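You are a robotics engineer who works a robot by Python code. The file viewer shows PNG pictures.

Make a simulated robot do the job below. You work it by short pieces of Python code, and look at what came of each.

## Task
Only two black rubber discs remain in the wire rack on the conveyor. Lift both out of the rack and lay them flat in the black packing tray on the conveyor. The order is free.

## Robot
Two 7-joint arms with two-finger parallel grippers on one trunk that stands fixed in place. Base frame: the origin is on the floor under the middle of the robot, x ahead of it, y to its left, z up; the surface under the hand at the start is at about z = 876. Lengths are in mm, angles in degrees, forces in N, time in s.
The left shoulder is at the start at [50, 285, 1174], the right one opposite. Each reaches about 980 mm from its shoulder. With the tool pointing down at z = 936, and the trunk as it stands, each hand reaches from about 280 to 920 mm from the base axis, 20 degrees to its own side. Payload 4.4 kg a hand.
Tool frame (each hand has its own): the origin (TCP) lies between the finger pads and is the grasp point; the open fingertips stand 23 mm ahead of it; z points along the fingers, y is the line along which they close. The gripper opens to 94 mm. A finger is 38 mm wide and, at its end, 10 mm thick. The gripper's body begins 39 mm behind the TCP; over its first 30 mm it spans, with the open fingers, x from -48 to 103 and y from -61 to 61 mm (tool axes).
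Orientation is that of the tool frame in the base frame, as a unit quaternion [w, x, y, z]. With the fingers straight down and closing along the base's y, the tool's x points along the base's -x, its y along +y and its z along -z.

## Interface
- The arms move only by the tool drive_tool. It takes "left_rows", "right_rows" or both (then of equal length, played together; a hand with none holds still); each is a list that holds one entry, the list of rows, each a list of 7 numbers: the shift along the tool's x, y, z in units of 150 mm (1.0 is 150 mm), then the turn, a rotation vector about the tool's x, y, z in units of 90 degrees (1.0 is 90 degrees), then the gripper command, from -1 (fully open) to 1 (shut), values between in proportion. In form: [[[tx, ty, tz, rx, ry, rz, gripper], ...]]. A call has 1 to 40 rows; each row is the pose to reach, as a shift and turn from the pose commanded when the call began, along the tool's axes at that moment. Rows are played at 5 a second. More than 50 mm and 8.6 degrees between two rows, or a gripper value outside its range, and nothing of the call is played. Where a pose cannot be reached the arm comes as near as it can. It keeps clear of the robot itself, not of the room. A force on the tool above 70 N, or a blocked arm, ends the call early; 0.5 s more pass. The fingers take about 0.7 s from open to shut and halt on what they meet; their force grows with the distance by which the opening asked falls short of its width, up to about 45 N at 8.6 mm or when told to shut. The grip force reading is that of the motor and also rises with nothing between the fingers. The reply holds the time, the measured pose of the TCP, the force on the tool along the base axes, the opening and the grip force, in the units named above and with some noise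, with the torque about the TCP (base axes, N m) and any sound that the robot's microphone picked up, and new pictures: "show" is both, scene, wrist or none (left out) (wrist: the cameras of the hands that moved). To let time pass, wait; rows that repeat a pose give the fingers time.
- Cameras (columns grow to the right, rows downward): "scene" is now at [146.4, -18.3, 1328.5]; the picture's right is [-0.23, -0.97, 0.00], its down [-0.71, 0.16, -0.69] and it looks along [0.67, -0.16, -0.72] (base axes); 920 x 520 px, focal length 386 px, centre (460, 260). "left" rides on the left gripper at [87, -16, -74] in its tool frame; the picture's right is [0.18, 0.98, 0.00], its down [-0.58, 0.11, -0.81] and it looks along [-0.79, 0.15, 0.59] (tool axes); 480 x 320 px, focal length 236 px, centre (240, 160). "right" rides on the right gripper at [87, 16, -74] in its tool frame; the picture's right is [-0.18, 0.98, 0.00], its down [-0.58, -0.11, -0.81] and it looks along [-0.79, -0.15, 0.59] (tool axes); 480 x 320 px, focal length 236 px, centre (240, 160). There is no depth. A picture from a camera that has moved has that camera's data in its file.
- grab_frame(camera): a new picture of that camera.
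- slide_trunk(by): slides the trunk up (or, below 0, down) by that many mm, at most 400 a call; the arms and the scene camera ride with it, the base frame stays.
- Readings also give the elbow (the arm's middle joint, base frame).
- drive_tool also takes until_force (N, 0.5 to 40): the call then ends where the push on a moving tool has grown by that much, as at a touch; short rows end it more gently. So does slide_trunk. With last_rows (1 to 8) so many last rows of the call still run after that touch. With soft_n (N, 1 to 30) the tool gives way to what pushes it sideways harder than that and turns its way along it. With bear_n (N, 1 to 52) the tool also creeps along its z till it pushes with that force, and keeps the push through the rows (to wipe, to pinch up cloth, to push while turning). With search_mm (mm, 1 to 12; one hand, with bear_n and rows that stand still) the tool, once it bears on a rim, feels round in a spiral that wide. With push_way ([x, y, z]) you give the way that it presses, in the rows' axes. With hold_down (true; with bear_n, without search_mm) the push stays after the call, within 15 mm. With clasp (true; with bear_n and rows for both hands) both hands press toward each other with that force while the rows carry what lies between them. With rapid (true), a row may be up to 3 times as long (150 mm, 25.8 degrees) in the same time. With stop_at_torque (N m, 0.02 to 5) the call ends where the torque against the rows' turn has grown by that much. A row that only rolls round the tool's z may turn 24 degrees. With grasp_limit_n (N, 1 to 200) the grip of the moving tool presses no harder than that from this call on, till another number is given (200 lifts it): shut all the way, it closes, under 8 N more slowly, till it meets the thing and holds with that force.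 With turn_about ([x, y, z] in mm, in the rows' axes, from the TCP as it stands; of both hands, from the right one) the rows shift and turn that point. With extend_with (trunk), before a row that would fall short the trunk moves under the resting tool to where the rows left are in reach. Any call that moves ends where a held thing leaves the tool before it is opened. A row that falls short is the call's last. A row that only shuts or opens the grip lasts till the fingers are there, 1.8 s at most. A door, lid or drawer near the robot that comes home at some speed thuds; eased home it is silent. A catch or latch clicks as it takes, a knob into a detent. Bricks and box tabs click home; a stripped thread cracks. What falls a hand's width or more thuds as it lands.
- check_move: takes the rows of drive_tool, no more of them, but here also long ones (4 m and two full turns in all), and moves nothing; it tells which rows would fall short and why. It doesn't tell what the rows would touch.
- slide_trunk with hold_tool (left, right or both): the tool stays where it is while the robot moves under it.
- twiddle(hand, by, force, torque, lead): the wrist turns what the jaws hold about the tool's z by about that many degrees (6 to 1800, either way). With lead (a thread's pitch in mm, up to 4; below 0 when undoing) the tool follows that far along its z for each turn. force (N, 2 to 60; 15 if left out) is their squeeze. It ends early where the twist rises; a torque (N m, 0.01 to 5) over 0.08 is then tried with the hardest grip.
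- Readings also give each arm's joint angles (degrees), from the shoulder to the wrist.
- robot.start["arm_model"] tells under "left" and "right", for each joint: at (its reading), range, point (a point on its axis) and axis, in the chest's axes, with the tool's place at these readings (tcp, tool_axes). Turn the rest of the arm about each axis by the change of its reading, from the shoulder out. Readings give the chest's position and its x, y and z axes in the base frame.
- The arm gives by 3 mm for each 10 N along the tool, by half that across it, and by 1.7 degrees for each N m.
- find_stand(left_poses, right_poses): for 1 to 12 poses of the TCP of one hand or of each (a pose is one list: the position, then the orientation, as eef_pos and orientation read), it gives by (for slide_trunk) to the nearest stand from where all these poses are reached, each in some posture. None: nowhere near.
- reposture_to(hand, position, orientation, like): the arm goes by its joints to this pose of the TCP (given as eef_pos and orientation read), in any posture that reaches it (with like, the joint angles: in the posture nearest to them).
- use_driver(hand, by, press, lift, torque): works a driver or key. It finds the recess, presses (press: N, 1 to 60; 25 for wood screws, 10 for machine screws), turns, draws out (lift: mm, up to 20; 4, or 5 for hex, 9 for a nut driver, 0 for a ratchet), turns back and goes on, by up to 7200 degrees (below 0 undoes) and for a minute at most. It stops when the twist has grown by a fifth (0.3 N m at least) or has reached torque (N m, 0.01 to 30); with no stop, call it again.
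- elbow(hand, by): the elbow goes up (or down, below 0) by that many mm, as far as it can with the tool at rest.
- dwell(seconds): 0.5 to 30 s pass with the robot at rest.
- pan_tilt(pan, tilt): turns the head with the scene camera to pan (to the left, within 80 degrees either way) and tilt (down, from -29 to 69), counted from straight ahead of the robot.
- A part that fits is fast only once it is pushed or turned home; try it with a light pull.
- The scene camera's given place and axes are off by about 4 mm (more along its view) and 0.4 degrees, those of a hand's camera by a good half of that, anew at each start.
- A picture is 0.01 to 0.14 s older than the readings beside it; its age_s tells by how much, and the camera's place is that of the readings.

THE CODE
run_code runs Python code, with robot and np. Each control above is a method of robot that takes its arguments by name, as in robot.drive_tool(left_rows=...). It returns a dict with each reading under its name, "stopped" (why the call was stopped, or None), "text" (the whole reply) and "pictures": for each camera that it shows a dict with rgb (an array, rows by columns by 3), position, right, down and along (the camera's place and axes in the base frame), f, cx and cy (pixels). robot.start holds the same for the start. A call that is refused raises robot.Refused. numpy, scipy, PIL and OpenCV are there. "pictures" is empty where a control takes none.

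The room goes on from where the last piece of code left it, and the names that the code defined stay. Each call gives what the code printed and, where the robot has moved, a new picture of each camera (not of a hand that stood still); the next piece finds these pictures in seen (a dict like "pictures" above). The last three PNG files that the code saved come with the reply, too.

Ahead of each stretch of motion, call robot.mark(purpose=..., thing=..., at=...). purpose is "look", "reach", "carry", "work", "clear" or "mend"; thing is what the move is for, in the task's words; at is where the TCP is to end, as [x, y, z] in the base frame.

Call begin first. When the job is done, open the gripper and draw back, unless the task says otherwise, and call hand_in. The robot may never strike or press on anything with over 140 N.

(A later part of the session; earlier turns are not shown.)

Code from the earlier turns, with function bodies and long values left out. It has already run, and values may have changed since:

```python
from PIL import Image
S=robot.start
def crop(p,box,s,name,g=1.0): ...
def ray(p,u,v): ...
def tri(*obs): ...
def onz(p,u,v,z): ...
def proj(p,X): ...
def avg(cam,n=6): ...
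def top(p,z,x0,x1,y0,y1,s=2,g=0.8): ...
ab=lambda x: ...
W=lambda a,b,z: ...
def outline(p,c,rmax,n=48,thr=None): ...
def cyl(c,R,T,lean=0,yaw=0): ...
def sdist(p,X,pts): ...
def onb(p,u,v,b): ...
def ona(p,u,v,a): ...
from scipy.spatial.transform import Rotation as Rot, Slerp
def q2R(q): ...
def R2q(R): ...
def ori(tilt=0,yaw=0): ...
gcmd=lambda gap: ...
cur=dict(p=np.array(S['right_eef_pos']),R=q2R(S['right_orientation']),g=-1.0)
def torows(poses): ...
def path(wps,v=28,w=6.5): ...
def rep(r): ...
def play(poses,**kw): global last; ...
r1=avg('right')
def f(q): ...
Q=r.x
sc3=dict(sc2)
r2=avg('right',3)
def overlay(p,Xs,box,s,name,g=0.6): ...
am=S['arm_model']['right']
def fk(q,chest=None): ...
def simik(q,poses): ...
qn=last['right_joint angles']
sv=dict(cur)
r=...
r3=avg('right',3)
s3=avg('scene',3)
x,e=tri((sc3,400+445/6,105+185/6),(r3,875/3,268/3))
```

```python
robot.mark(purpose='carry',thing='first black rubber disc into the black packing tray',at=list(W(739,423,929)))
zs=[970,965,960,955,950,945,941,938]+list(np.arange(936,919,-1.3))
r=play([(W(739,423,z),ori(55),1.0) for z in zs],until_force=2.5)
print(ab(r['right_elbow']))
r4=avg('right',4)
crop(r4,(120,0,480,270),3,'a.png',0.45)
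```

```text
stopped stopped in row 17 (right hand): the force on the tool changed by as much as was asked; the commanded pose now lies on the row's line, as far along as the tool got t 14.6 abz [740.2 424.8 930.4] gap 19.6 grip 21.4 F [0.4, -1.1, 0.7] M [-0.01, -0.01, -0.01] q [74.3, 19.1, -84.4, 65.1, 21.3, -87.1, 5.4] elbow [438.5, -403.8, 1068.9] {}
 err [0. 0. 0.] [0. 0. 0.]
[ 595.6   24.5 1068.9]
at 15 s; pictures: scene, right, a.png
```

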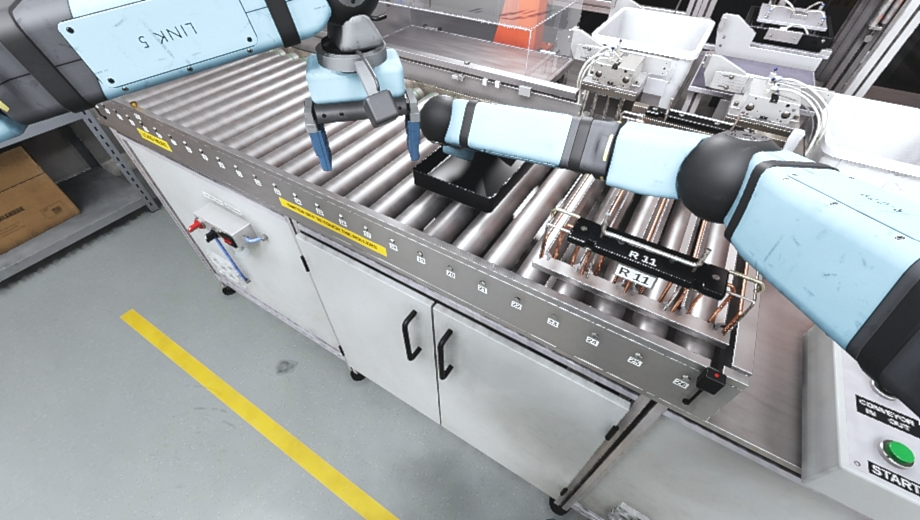

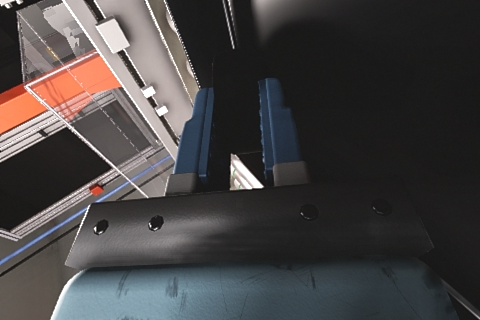

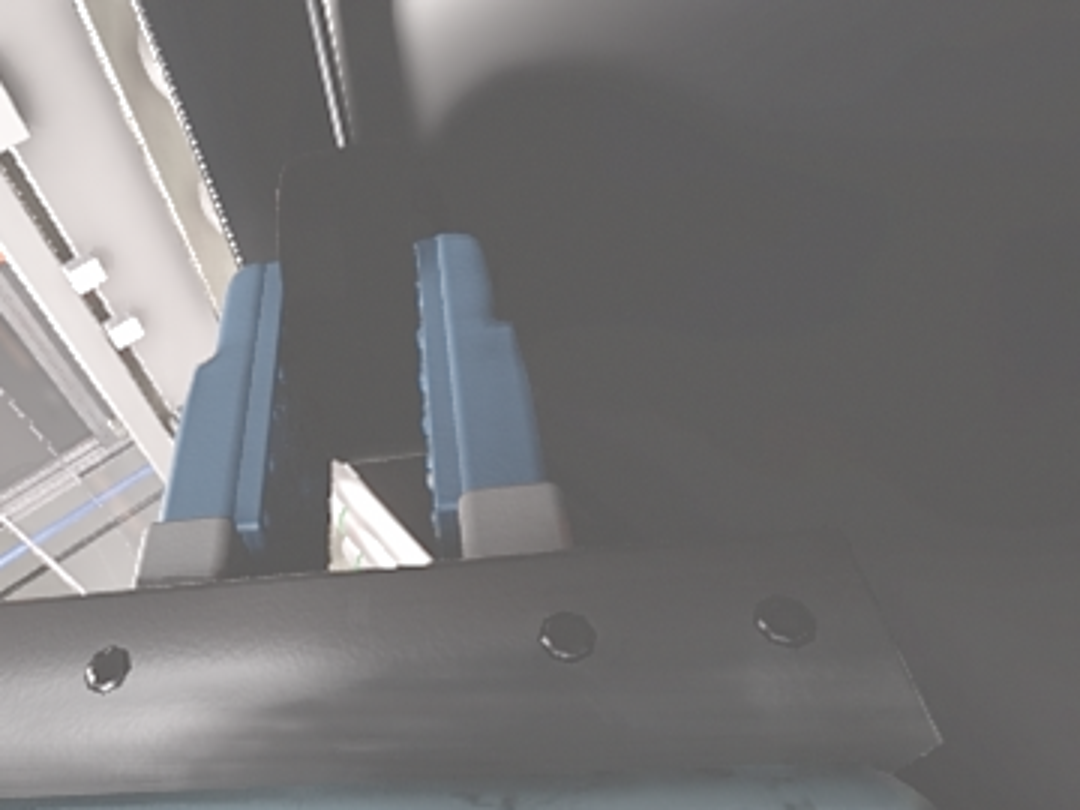

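```python
cur.update(p=W(739,423,930.4),R=ori(55),g=gcmd(20))
robot.mark(purpose='clear',thing='first black rubber disc in the tray',at=list(W(697,423,955)))
g=gcmd(34)
ps=[(W(739,423,930.4),ori(55),gcmd(24)),(W(738.5,423,930.4),ori(55),gcmd(29)),(W(737,423,930.4),ori(55),g)]
ps+=[(W(a,423,z),ori(55),g) for a,z in [(734,930.4),(730,930.4),(725,930.4),(720,930.4),(715,930.4),(710,930.4),(705,931),(701,935),(698,944),(697,955)]]
r=play(ps)
print([l for l in r['text'].split('\n') if 'sound' in l or 'hear' in l])
r5=avg('right',5);s5=avg('scene',4)
def boost(p,box,s,name,lo=0,hi=90):
    im=(255*np.clip((p['rgb']-lo)/(hi-lo),0,1)**0.8).astype(np.uint8)
    Image.fromarray(im).crop(box).resize(((box[2]-box[0])*s,(box[3]-box[1])*s),Image.BICUBIC).save(name)
boost(r5,(120,0,480,270),3,'a.png',15,90);boost(s5,(400,105,560,225),6,'b.png',0,150)
```

```text
stopped None t 18.2 abz [698.6 424.3 952.5] gap 33.4 grip 0.2 F [-0.2, 0.1, 0.2] M [0.0, 0.02, 0.0] q [74.8, 19.2, -83.2, 71.9, 21.2, -94.3, 6.9] elbow [441.5, -404.9, 1072.2] {}
 err [ 1.6  1.3 -2.5] [-0.1  0.1  0.3]
[]
at 18 s; pictures: scene, right, a.png, b.png
```

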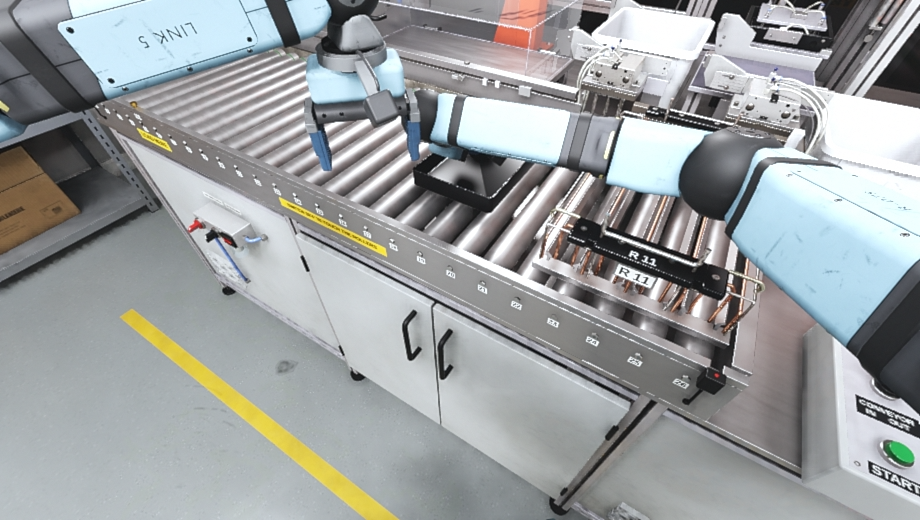

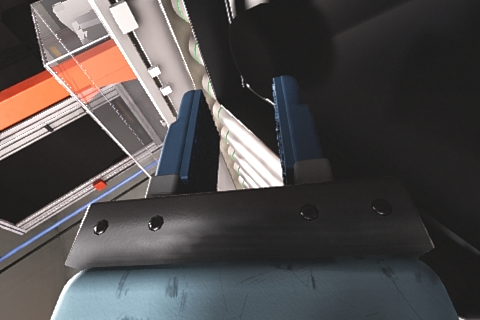

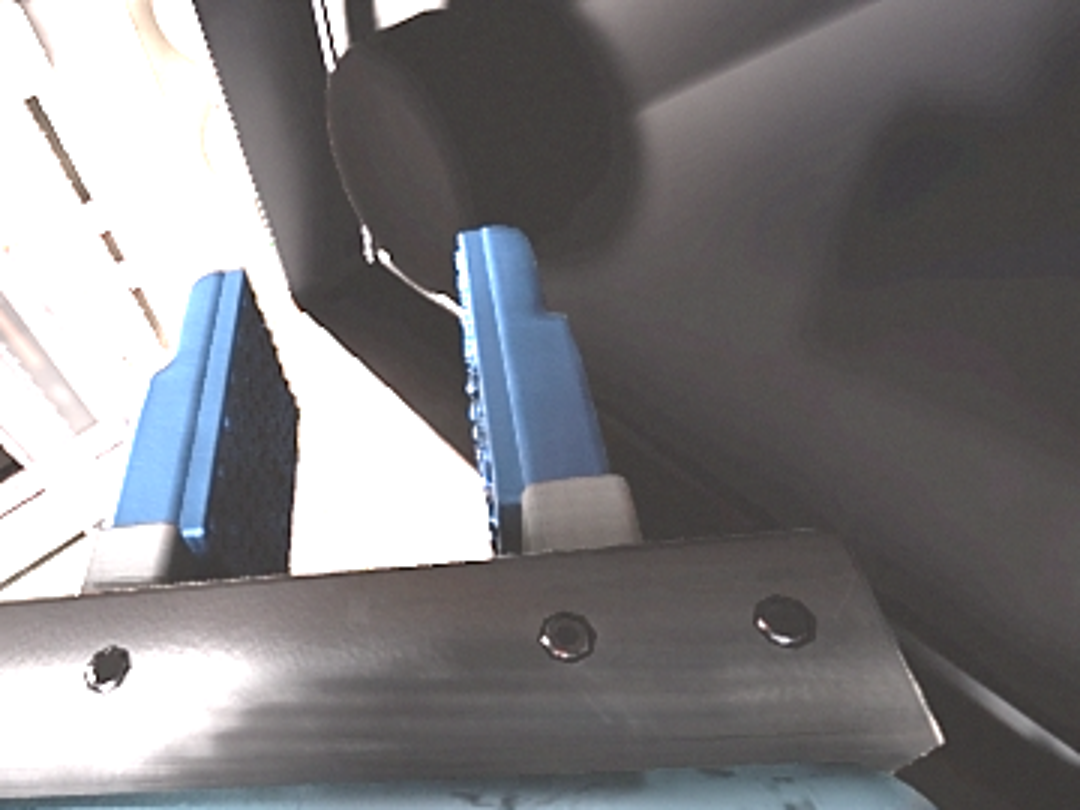

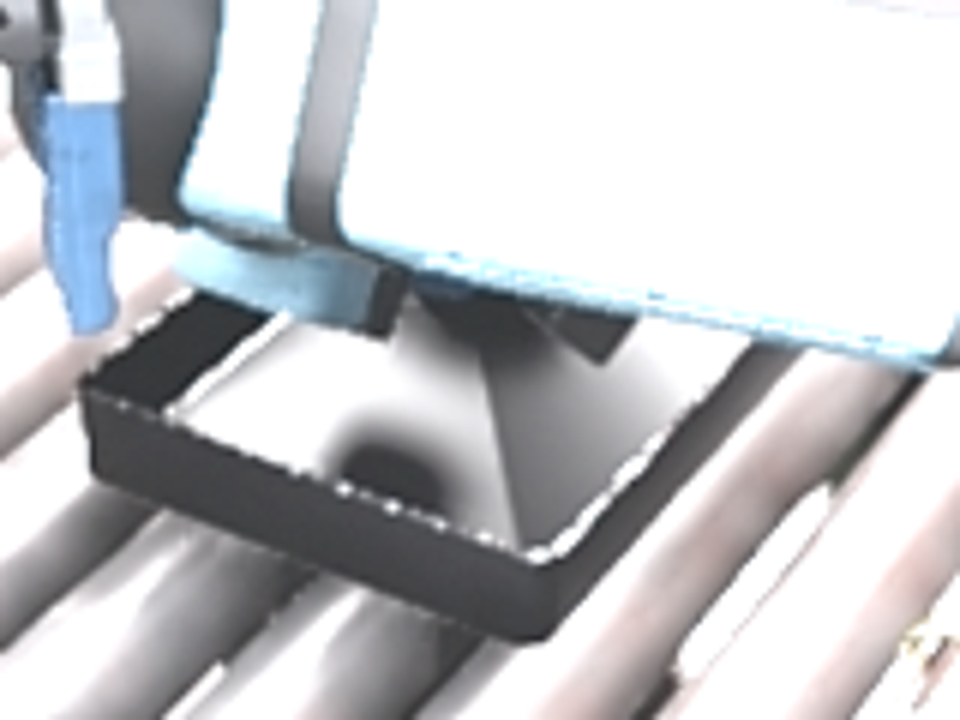

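```python
x,e=tri((sc3,626.5,79),(r1,138/4,778/4));print('machine block',ab(x),e)
assert ab(x)[0]>925
robot.mark(purpose='reach',thing='second black rubber disc in the wire rack',at=list(W(845,103,962)))
r=play(path([(W(718,390,1015),ori(48),gcmd(37)),(W(812,175,1040),ori(16),gcmd(46)),(W(838,103,1002),ori(8),gcmd(46))],v=28,w=6))
r6=avg('right',4);s6=avg('scene',4)
overlay(r6,[cyl(Q[3:6],Q[6],Q[7]),np.array([W(902,126,1018.6),W(904.7,124.3,977)])],(0,0,480,320),3,'a.png')
boost(s6,(400,105,560,225),6,'b.png',0,180)
crop(s6,(610,20,780,190),6,'c.png',0.7)
```

```text
machine block [1020.1  232.8  990.5] [2.1, 2.1]
stopped None t 22.1 abz [ 837.9  104.2 1001.1] gap 45.5 grip 0.0 F [-0.2, 0.1, -0.5] M [0.0, 0.05, -0.01] q [69.0, 57.9, -60.8, 83.4, 70.0, -96.2, -24.5] elbow [275.6, -631.2, 1097.8] {}
 err [-0.1  1.2 -0.9] [ 0.3 -0.  -0.2]
at 22 s; pictures: scene, right, a.png, b.png, c.png
```

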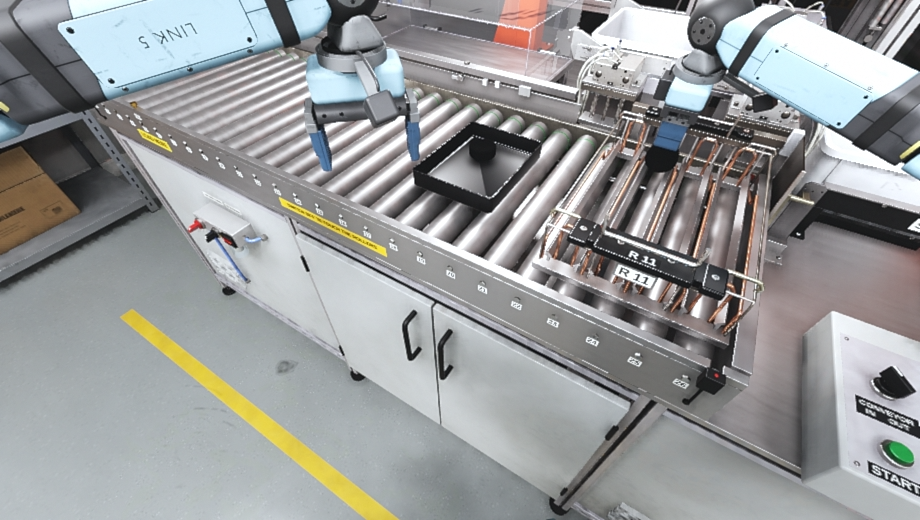

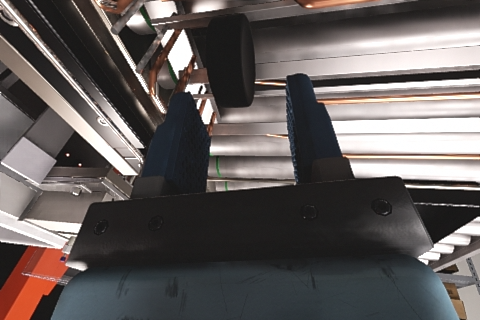

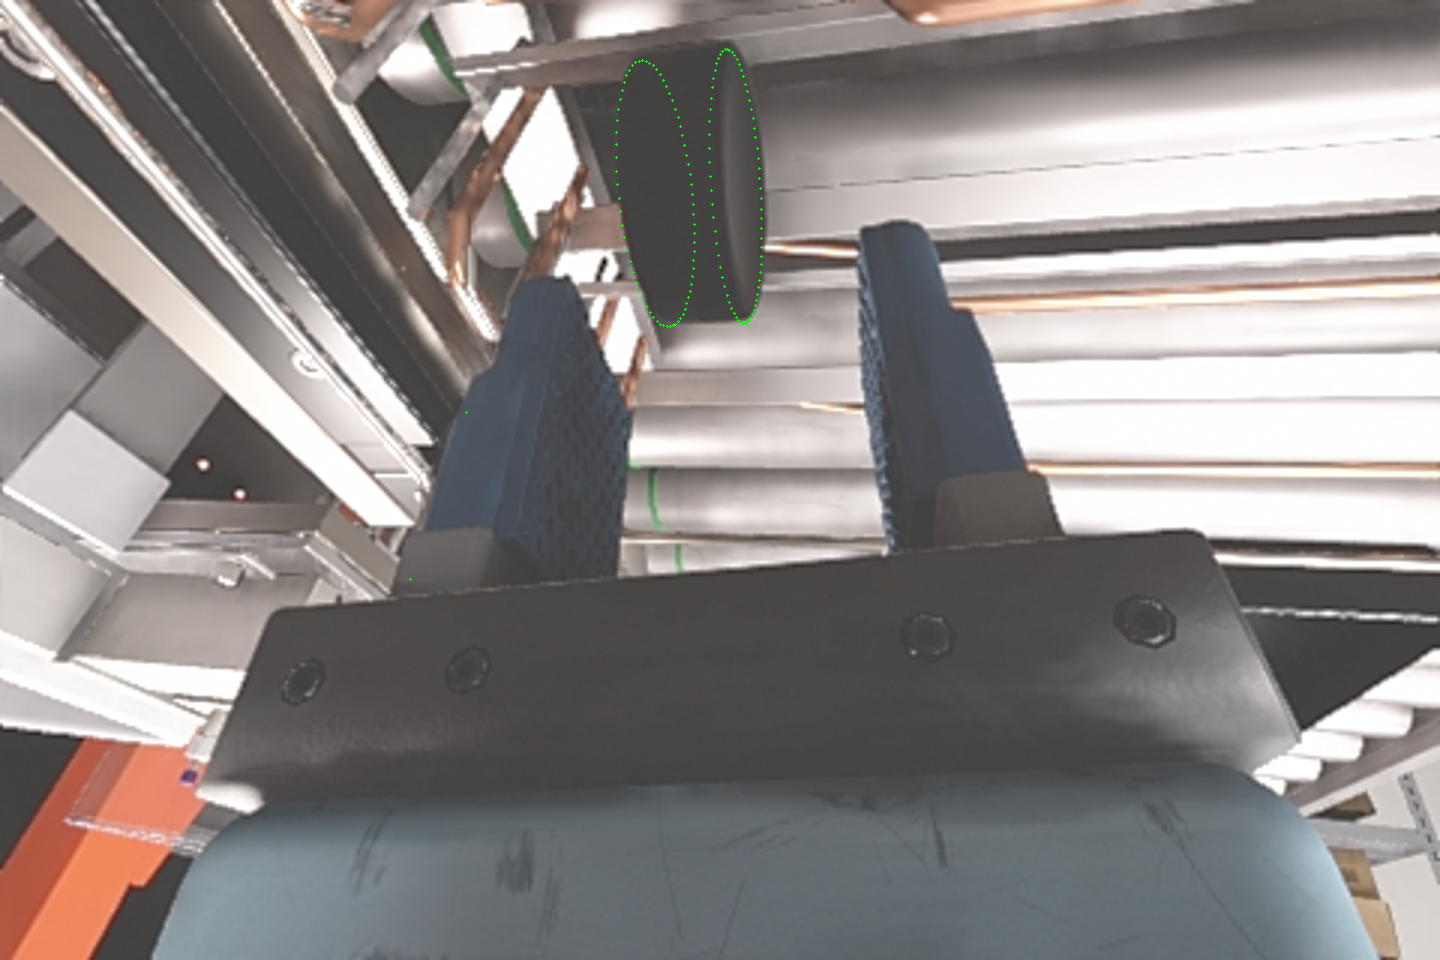

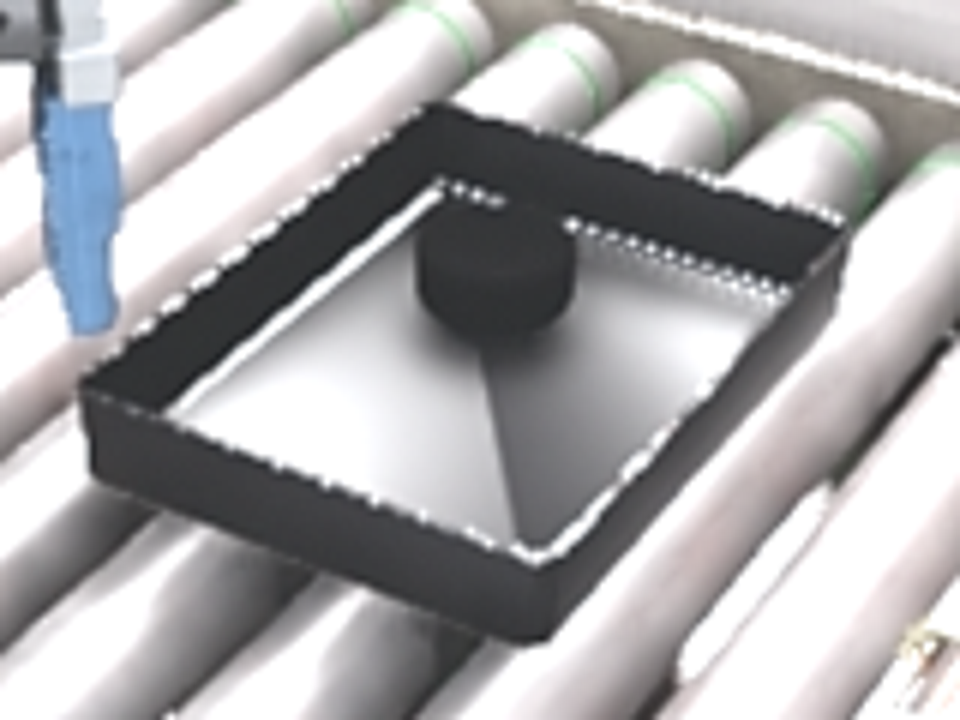

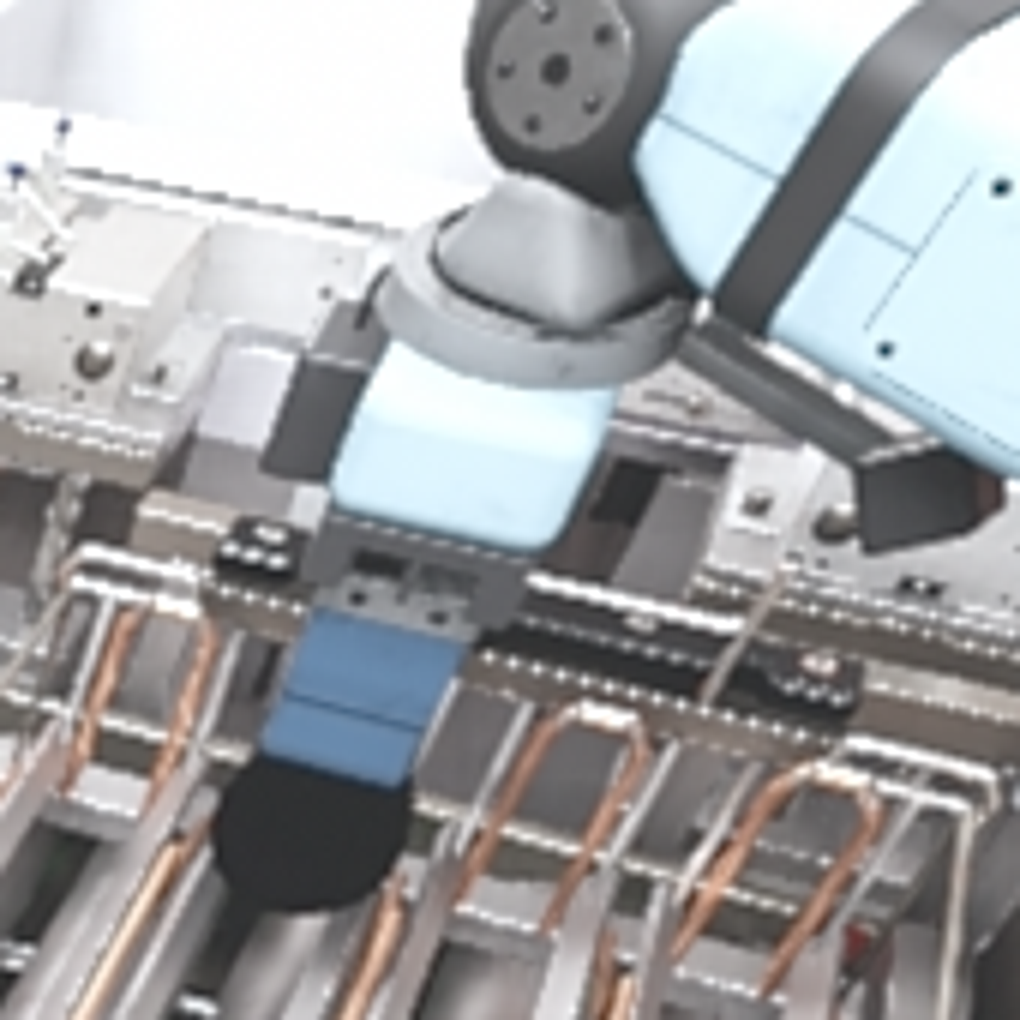

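```python
print('disc1',ab(onz(sc3,400+496/6,105+270/6,900)))
robot.mark(purpose='reach',thing='second black rubber disc in the wire rack',at=list(W(845,102.5,962)))
r=play(path([(W(845,102.5,962),ori(8),gcmd(46))],v=6),until_force=5)
r7=avg('right',2)
if not r['stopped']:
    r=play([(cur['p'],cur['R'],gcmd(33)),(cur['p'],cur['R'],1.0)],grasp_limit_n=25)
r8=avg('right',3)
crop(r7,(0,0,480,240),2,'a.png',0.6);crop(r8,(0,0,480,240),3,'b.png',0.6)
```

```text
disc1 [748.1 425.4 900. ]
stopped None t 24.4 abz [847.2 102.9 959.4] gap 45.5 grip 0.0 F [-1.1, -0.2, -0.2] M [-0.01, 0.02, 0.01] q [65.9, 57.3, -61.3, 81.5, 68.6, -92.3, -25.4] elbow [274.9, -627.6, 1085.8] {}
 err [ 2.2  0.4 -2.6] [ 0.3  0.1 -0.2]
stopped None t 26.0 abz [846.7 102.7 959.9] gap 19.6 grip 18.1 F [0.1, 0.3, -0.5] M [-0.01, -0.02, -0.01] q [65.9, 57.2, -61.3, 81.4, 68.8, -92.6, -25.6] elbow [275.4, -631.3, 1085.4] {}
 err [ 1.7  0.2 -2.1] [-0.   0.2 -0.3]
at 26 s; pictures: scene, right, a.png, b.png
```

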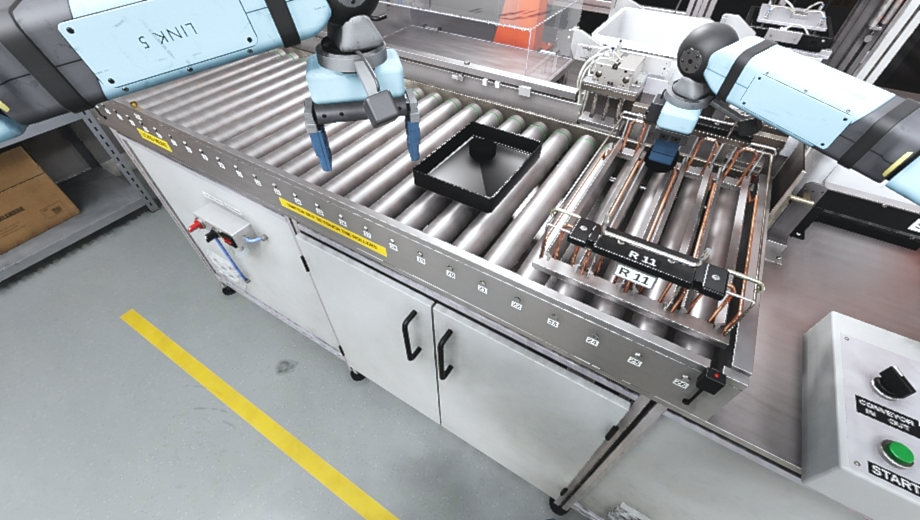

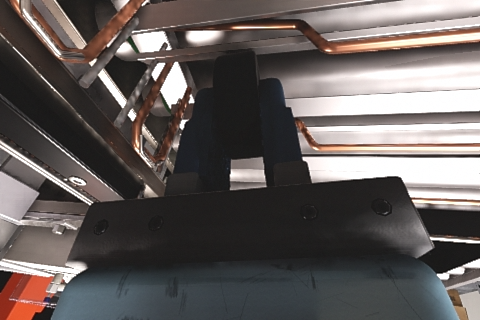

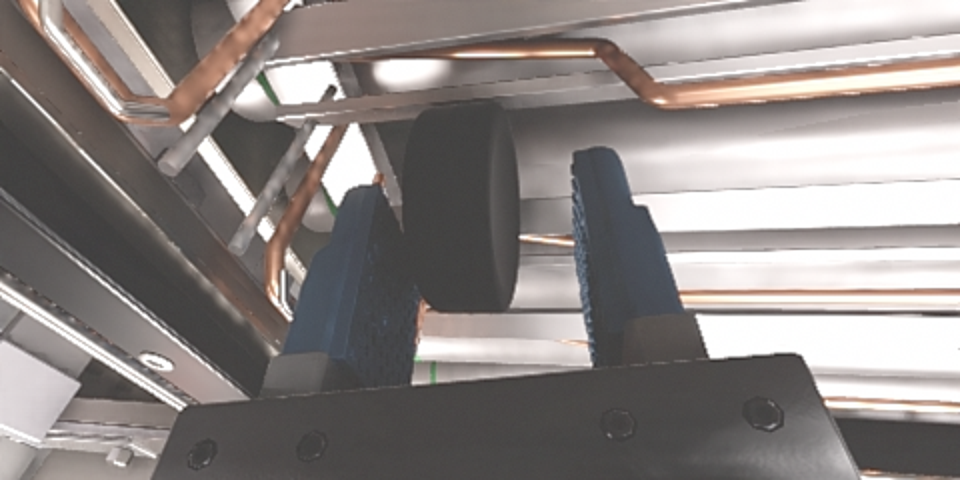

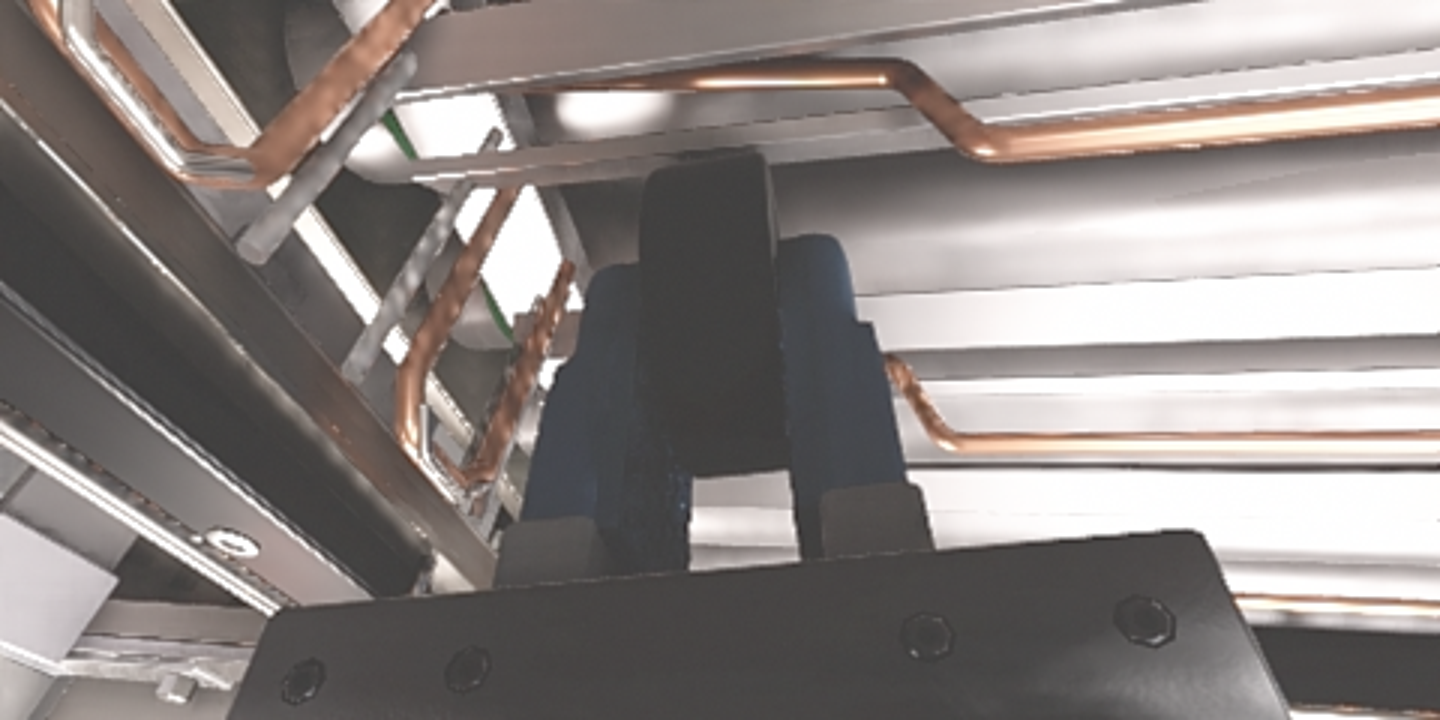

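```python
robot.mark(purpose='carry',thing='second black rubber disc to the black packing tray',at=list(W(705,365,932)))
r=play(path([(W(834,103,1025),ori(8),1),(W(790,230,1045),ori(22),1),(W(712,352,1012),ori(46),1),(W(705,365,965),ori(50),1)],v=26,w=5.5))
r9=avg('right',3)
print('elbow',ab(r['right_elbow']))
boost(r9,(120,0,480,270),3,'a.png',15,110)
```

```text
stopped None t 30.2 abz [705.2 363.5 964.4] gap 19.5 grip 22.1 F [-0.4, -0.3, -0.4] M [0.01, -0.02, 0.0] q [73.7, 27.8, -80.0, 82.7, 25.7, -96.7, 5.5] elbow [416.7, -460.8, 1071.2] {}
 err [ 0.2 -1.5 -0.6] [ 0.  -0.   0.3]
elbow [ 620.5  -31.2 1071.2]
at 30 s; pictures: scene, right, a.png
```

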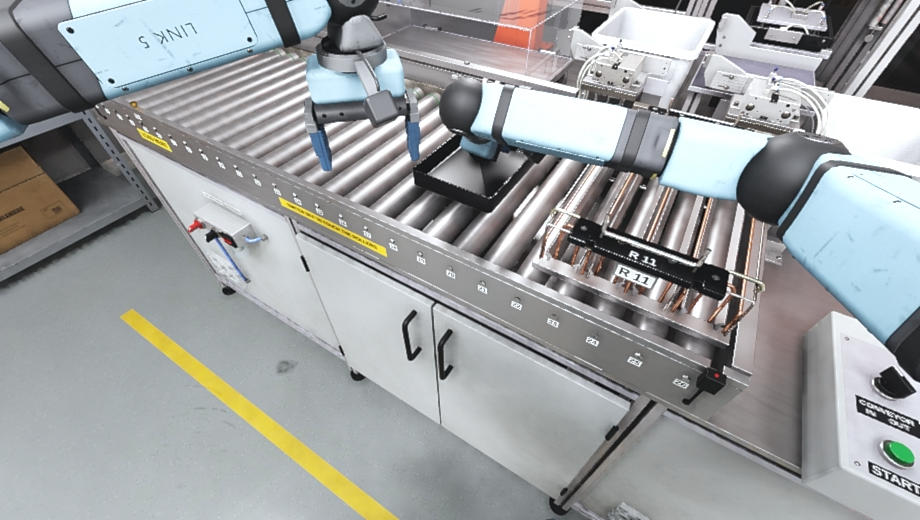

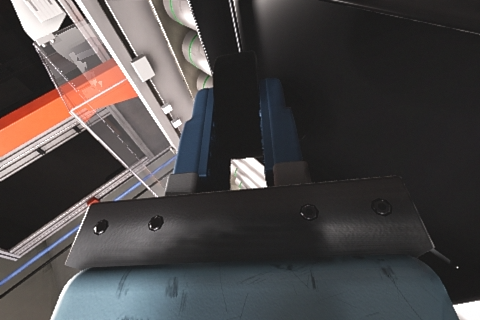

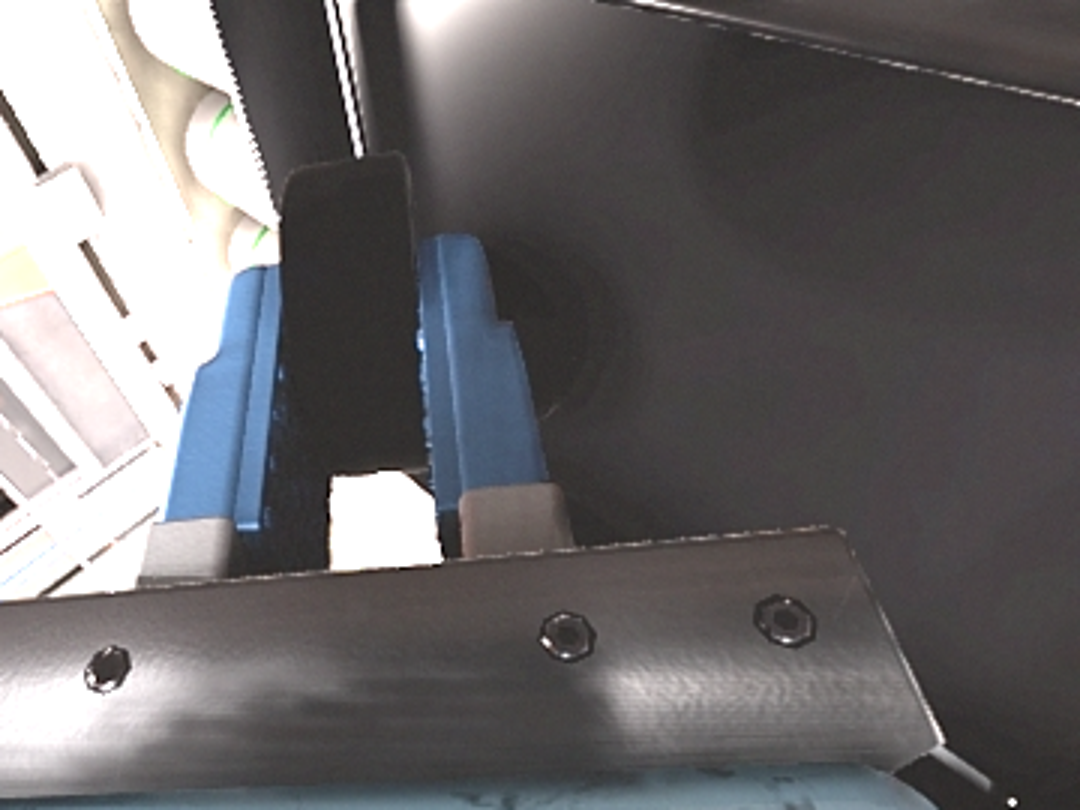

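```python
w=[ab(onz(r9,120+u/3,v/3,919)) for u,v in[(660,8),(1070,100)]];print('right wall',w)
assert max(x[1] for x in w)<329
robot.mark(purpose='carry',thing='second black rubber disc into the black packing tray',at=list(W(705,367,932)))
zs=[960,955,950,945,941,938.5]+list(np.arange(937,924,-1.3))
r=play([(W(705,367,z),ori(50),1.0) for z in zs],until_force=2.5)
print(ab(r['right_elbow']))
r10=avg('right',4)
boost(r10,(120,0,480,270),3,'a.png',15,110)
```

```text
right wall [array([691.5, 317.5, 919. ]), array([651.6, 318.1, 919. ])]
stopped stopped in row 13 (right hand): the force on the tool changed by as much as was asked; the commanded pose now lies on the row's line, as far along as the tool got t 33.4 abz [706.5 366.8 931.8] gap 19.5 grip 22.2 F [-0.3, -0.2, 0.2] M [-0.03, -0.03, 0.0] q [71.9, 27.1, -81.7, 80.8, 24.6, -94.3, 7.4] elbow [416.8, -459.4, 1060.8] {}
 err [0. 0. 0.] [0. 0. 0.]
[ 619.6  -30.1 1060.8]
at 33 s; pictures: scene, right, a.png
```

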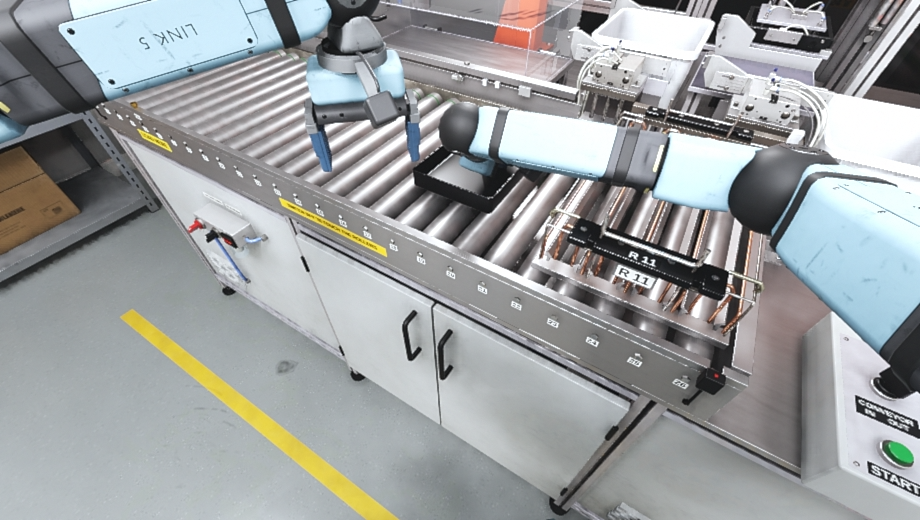

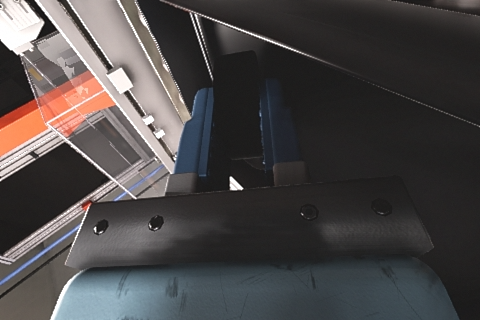

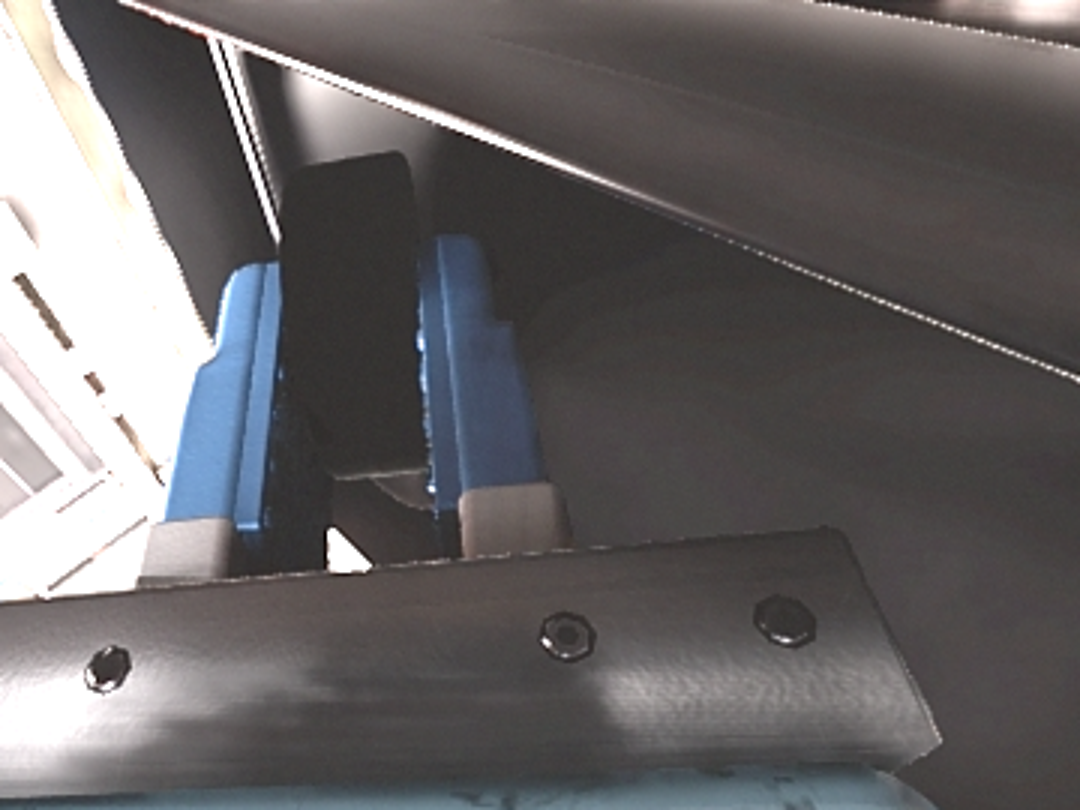

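```python
cur.update(p=W(705,367,931.8),R=ori(50),g=gcmd(20))
robot.mark(purpose='clear',thing='second black rubber disc in the tray',at=list(W(663,367,958)))
g=gcmd(36)
ps=[(W(705,367,931.8),ori(50),gcmd(25)),(W(704.5,367,931.8),ori(50),gcmd(30.5)),(W(703,367,931.8),ori(50),g)]
ps+=[(W(a,367,z),ori(50),g) for a,z in [(700,931.8),(696,931.8),(691,931.8),(686,932),(681,932.3),(676,932.6),(671,933.3),(667,937),(664,946),(663,958)]]
r=play(ps)
print([l for l in r['text'].split('\n') if 'sound' in l or 'hear' in l])
r11=avg('right',5)
boost(r11,(120,0,480,270),3,'a.png',15,100)
```

```text
stopped None t 36.8 abz [662.6 366.3 958.9] gap 35.8 grip 0.0 F [0.6, -0.6, 0.8] M [-0.04, 0.01, 0.0] q [72.5, 26.6, -80.5, 87.0, 25.0, -101.0, 8.9] elbow [419.1, -457.2, 1064.1] {}
 err [-0.4 -0.7  0.9] [0.1 0.  0.3]
[]
at 37 s; pictures: scene, right, a.png
```

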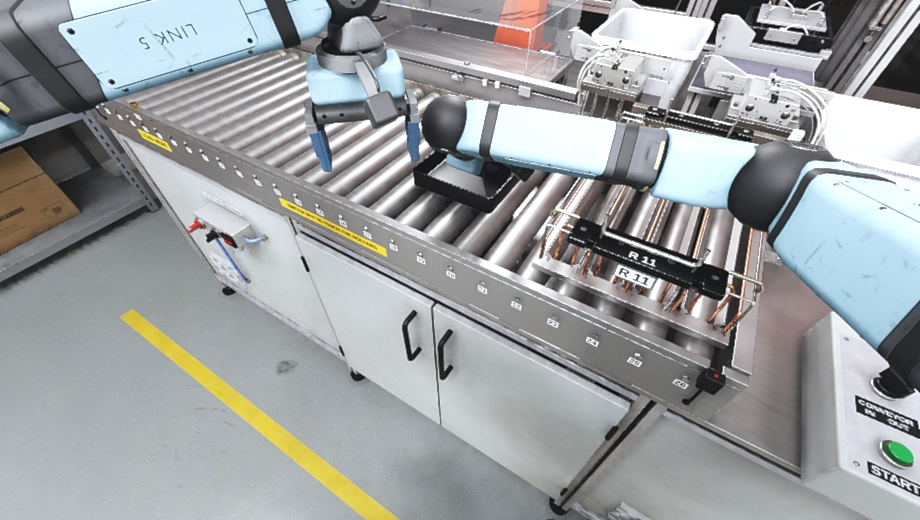

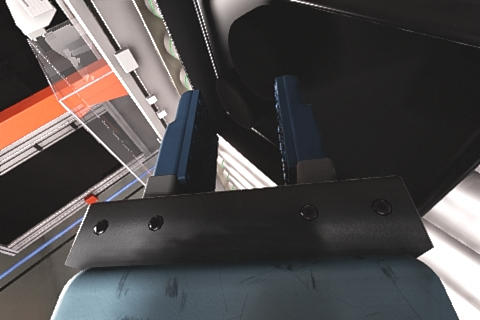

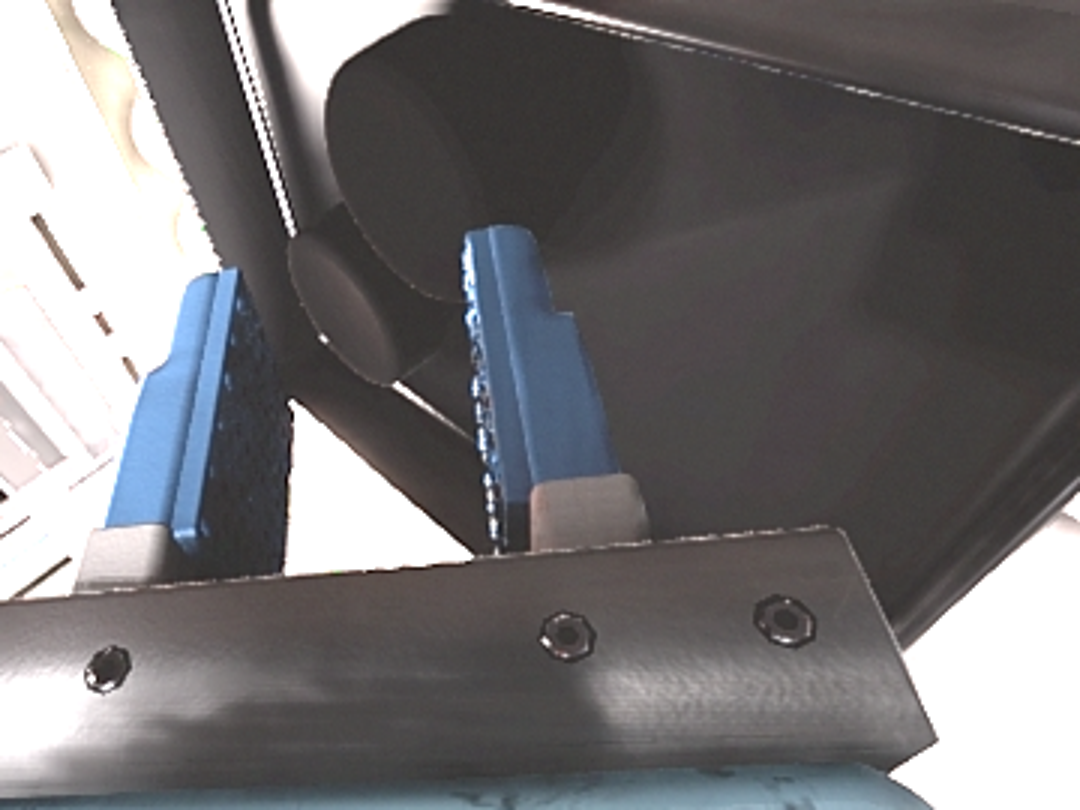

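```python
robot.mark(purpose='clear',thing='black packing tray with both discs',at=list(W(660,265,1075)))
r=play(path([(W(662,350,1020),ori(44),gcmd(65)),(W(660,265,1075),ori(30),-1.0)],v=24,w=5))
s12=avg('scene',5)
boost(s12,(400,105,560,225),6,'a.png',0,180);crop(s12,(520,90,790,360),3,'b.png',0.8)
```

```text
stopped None t 39.1 abz [ 662.3  265.3 1073.3] gap 91.3 grip 0.0 F [0.6, -0.6, 0.5] M [0.01, 0.03, 0.0] q [83.0, 41.5, -75.3, 101.0, 56.2, -105.9, 6.4] elbow [373.9, -549.5, 1141.6] {}
 err [ 2.3  0.3 -1.7] [-0.1 -0.1  0.1]
at 39 s; pictures: scene, right, a.png, b.png
```

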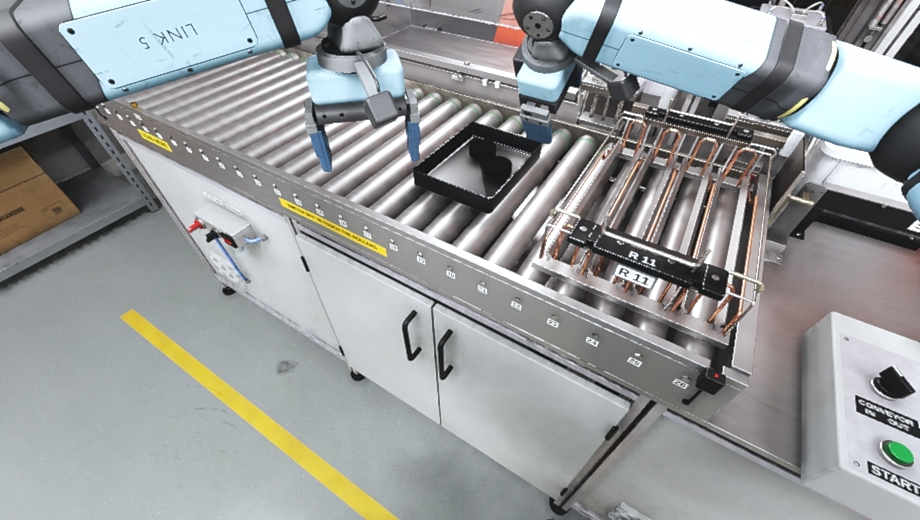

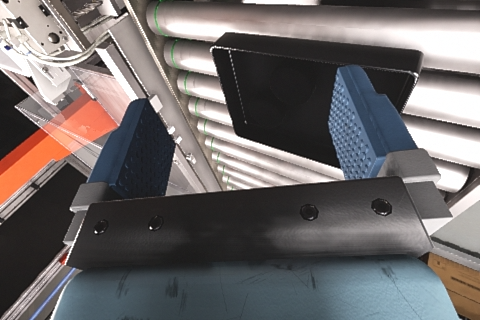

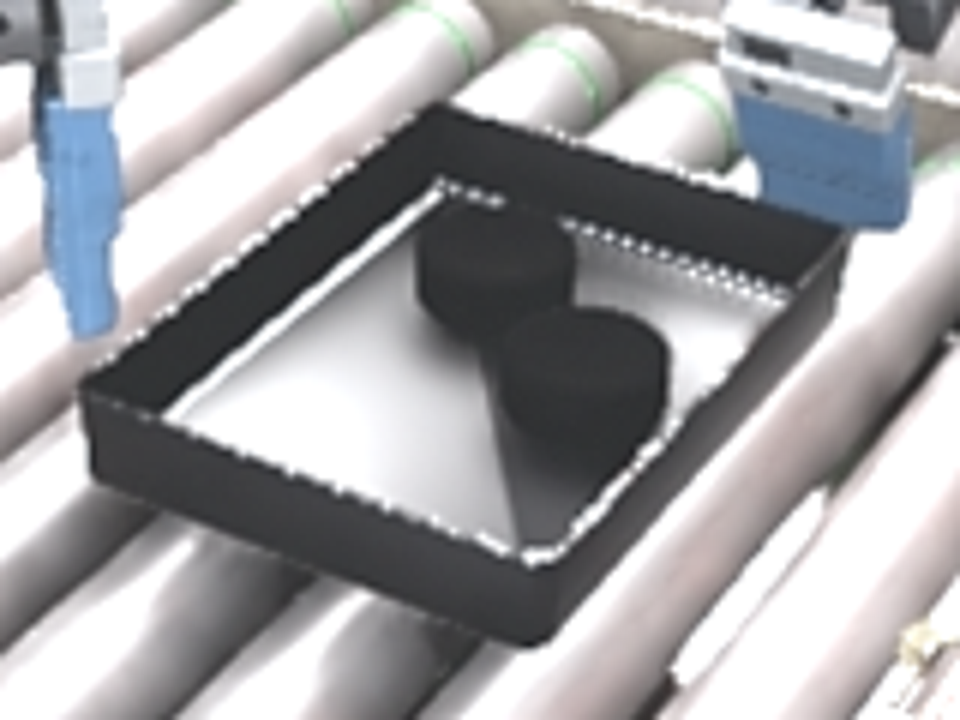

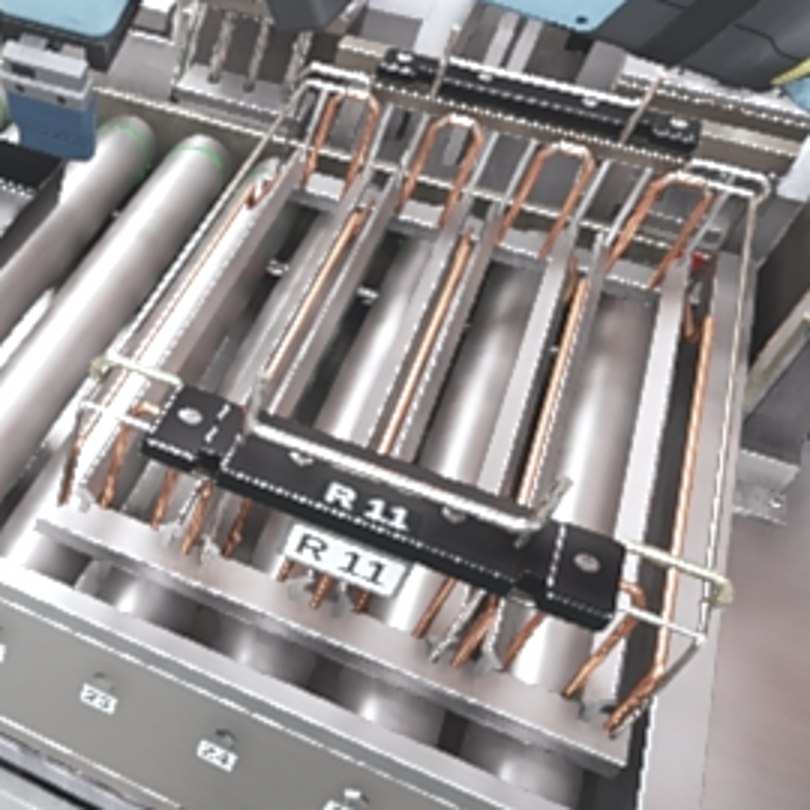

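Request:
hand_in()

```text
Handed in.
```

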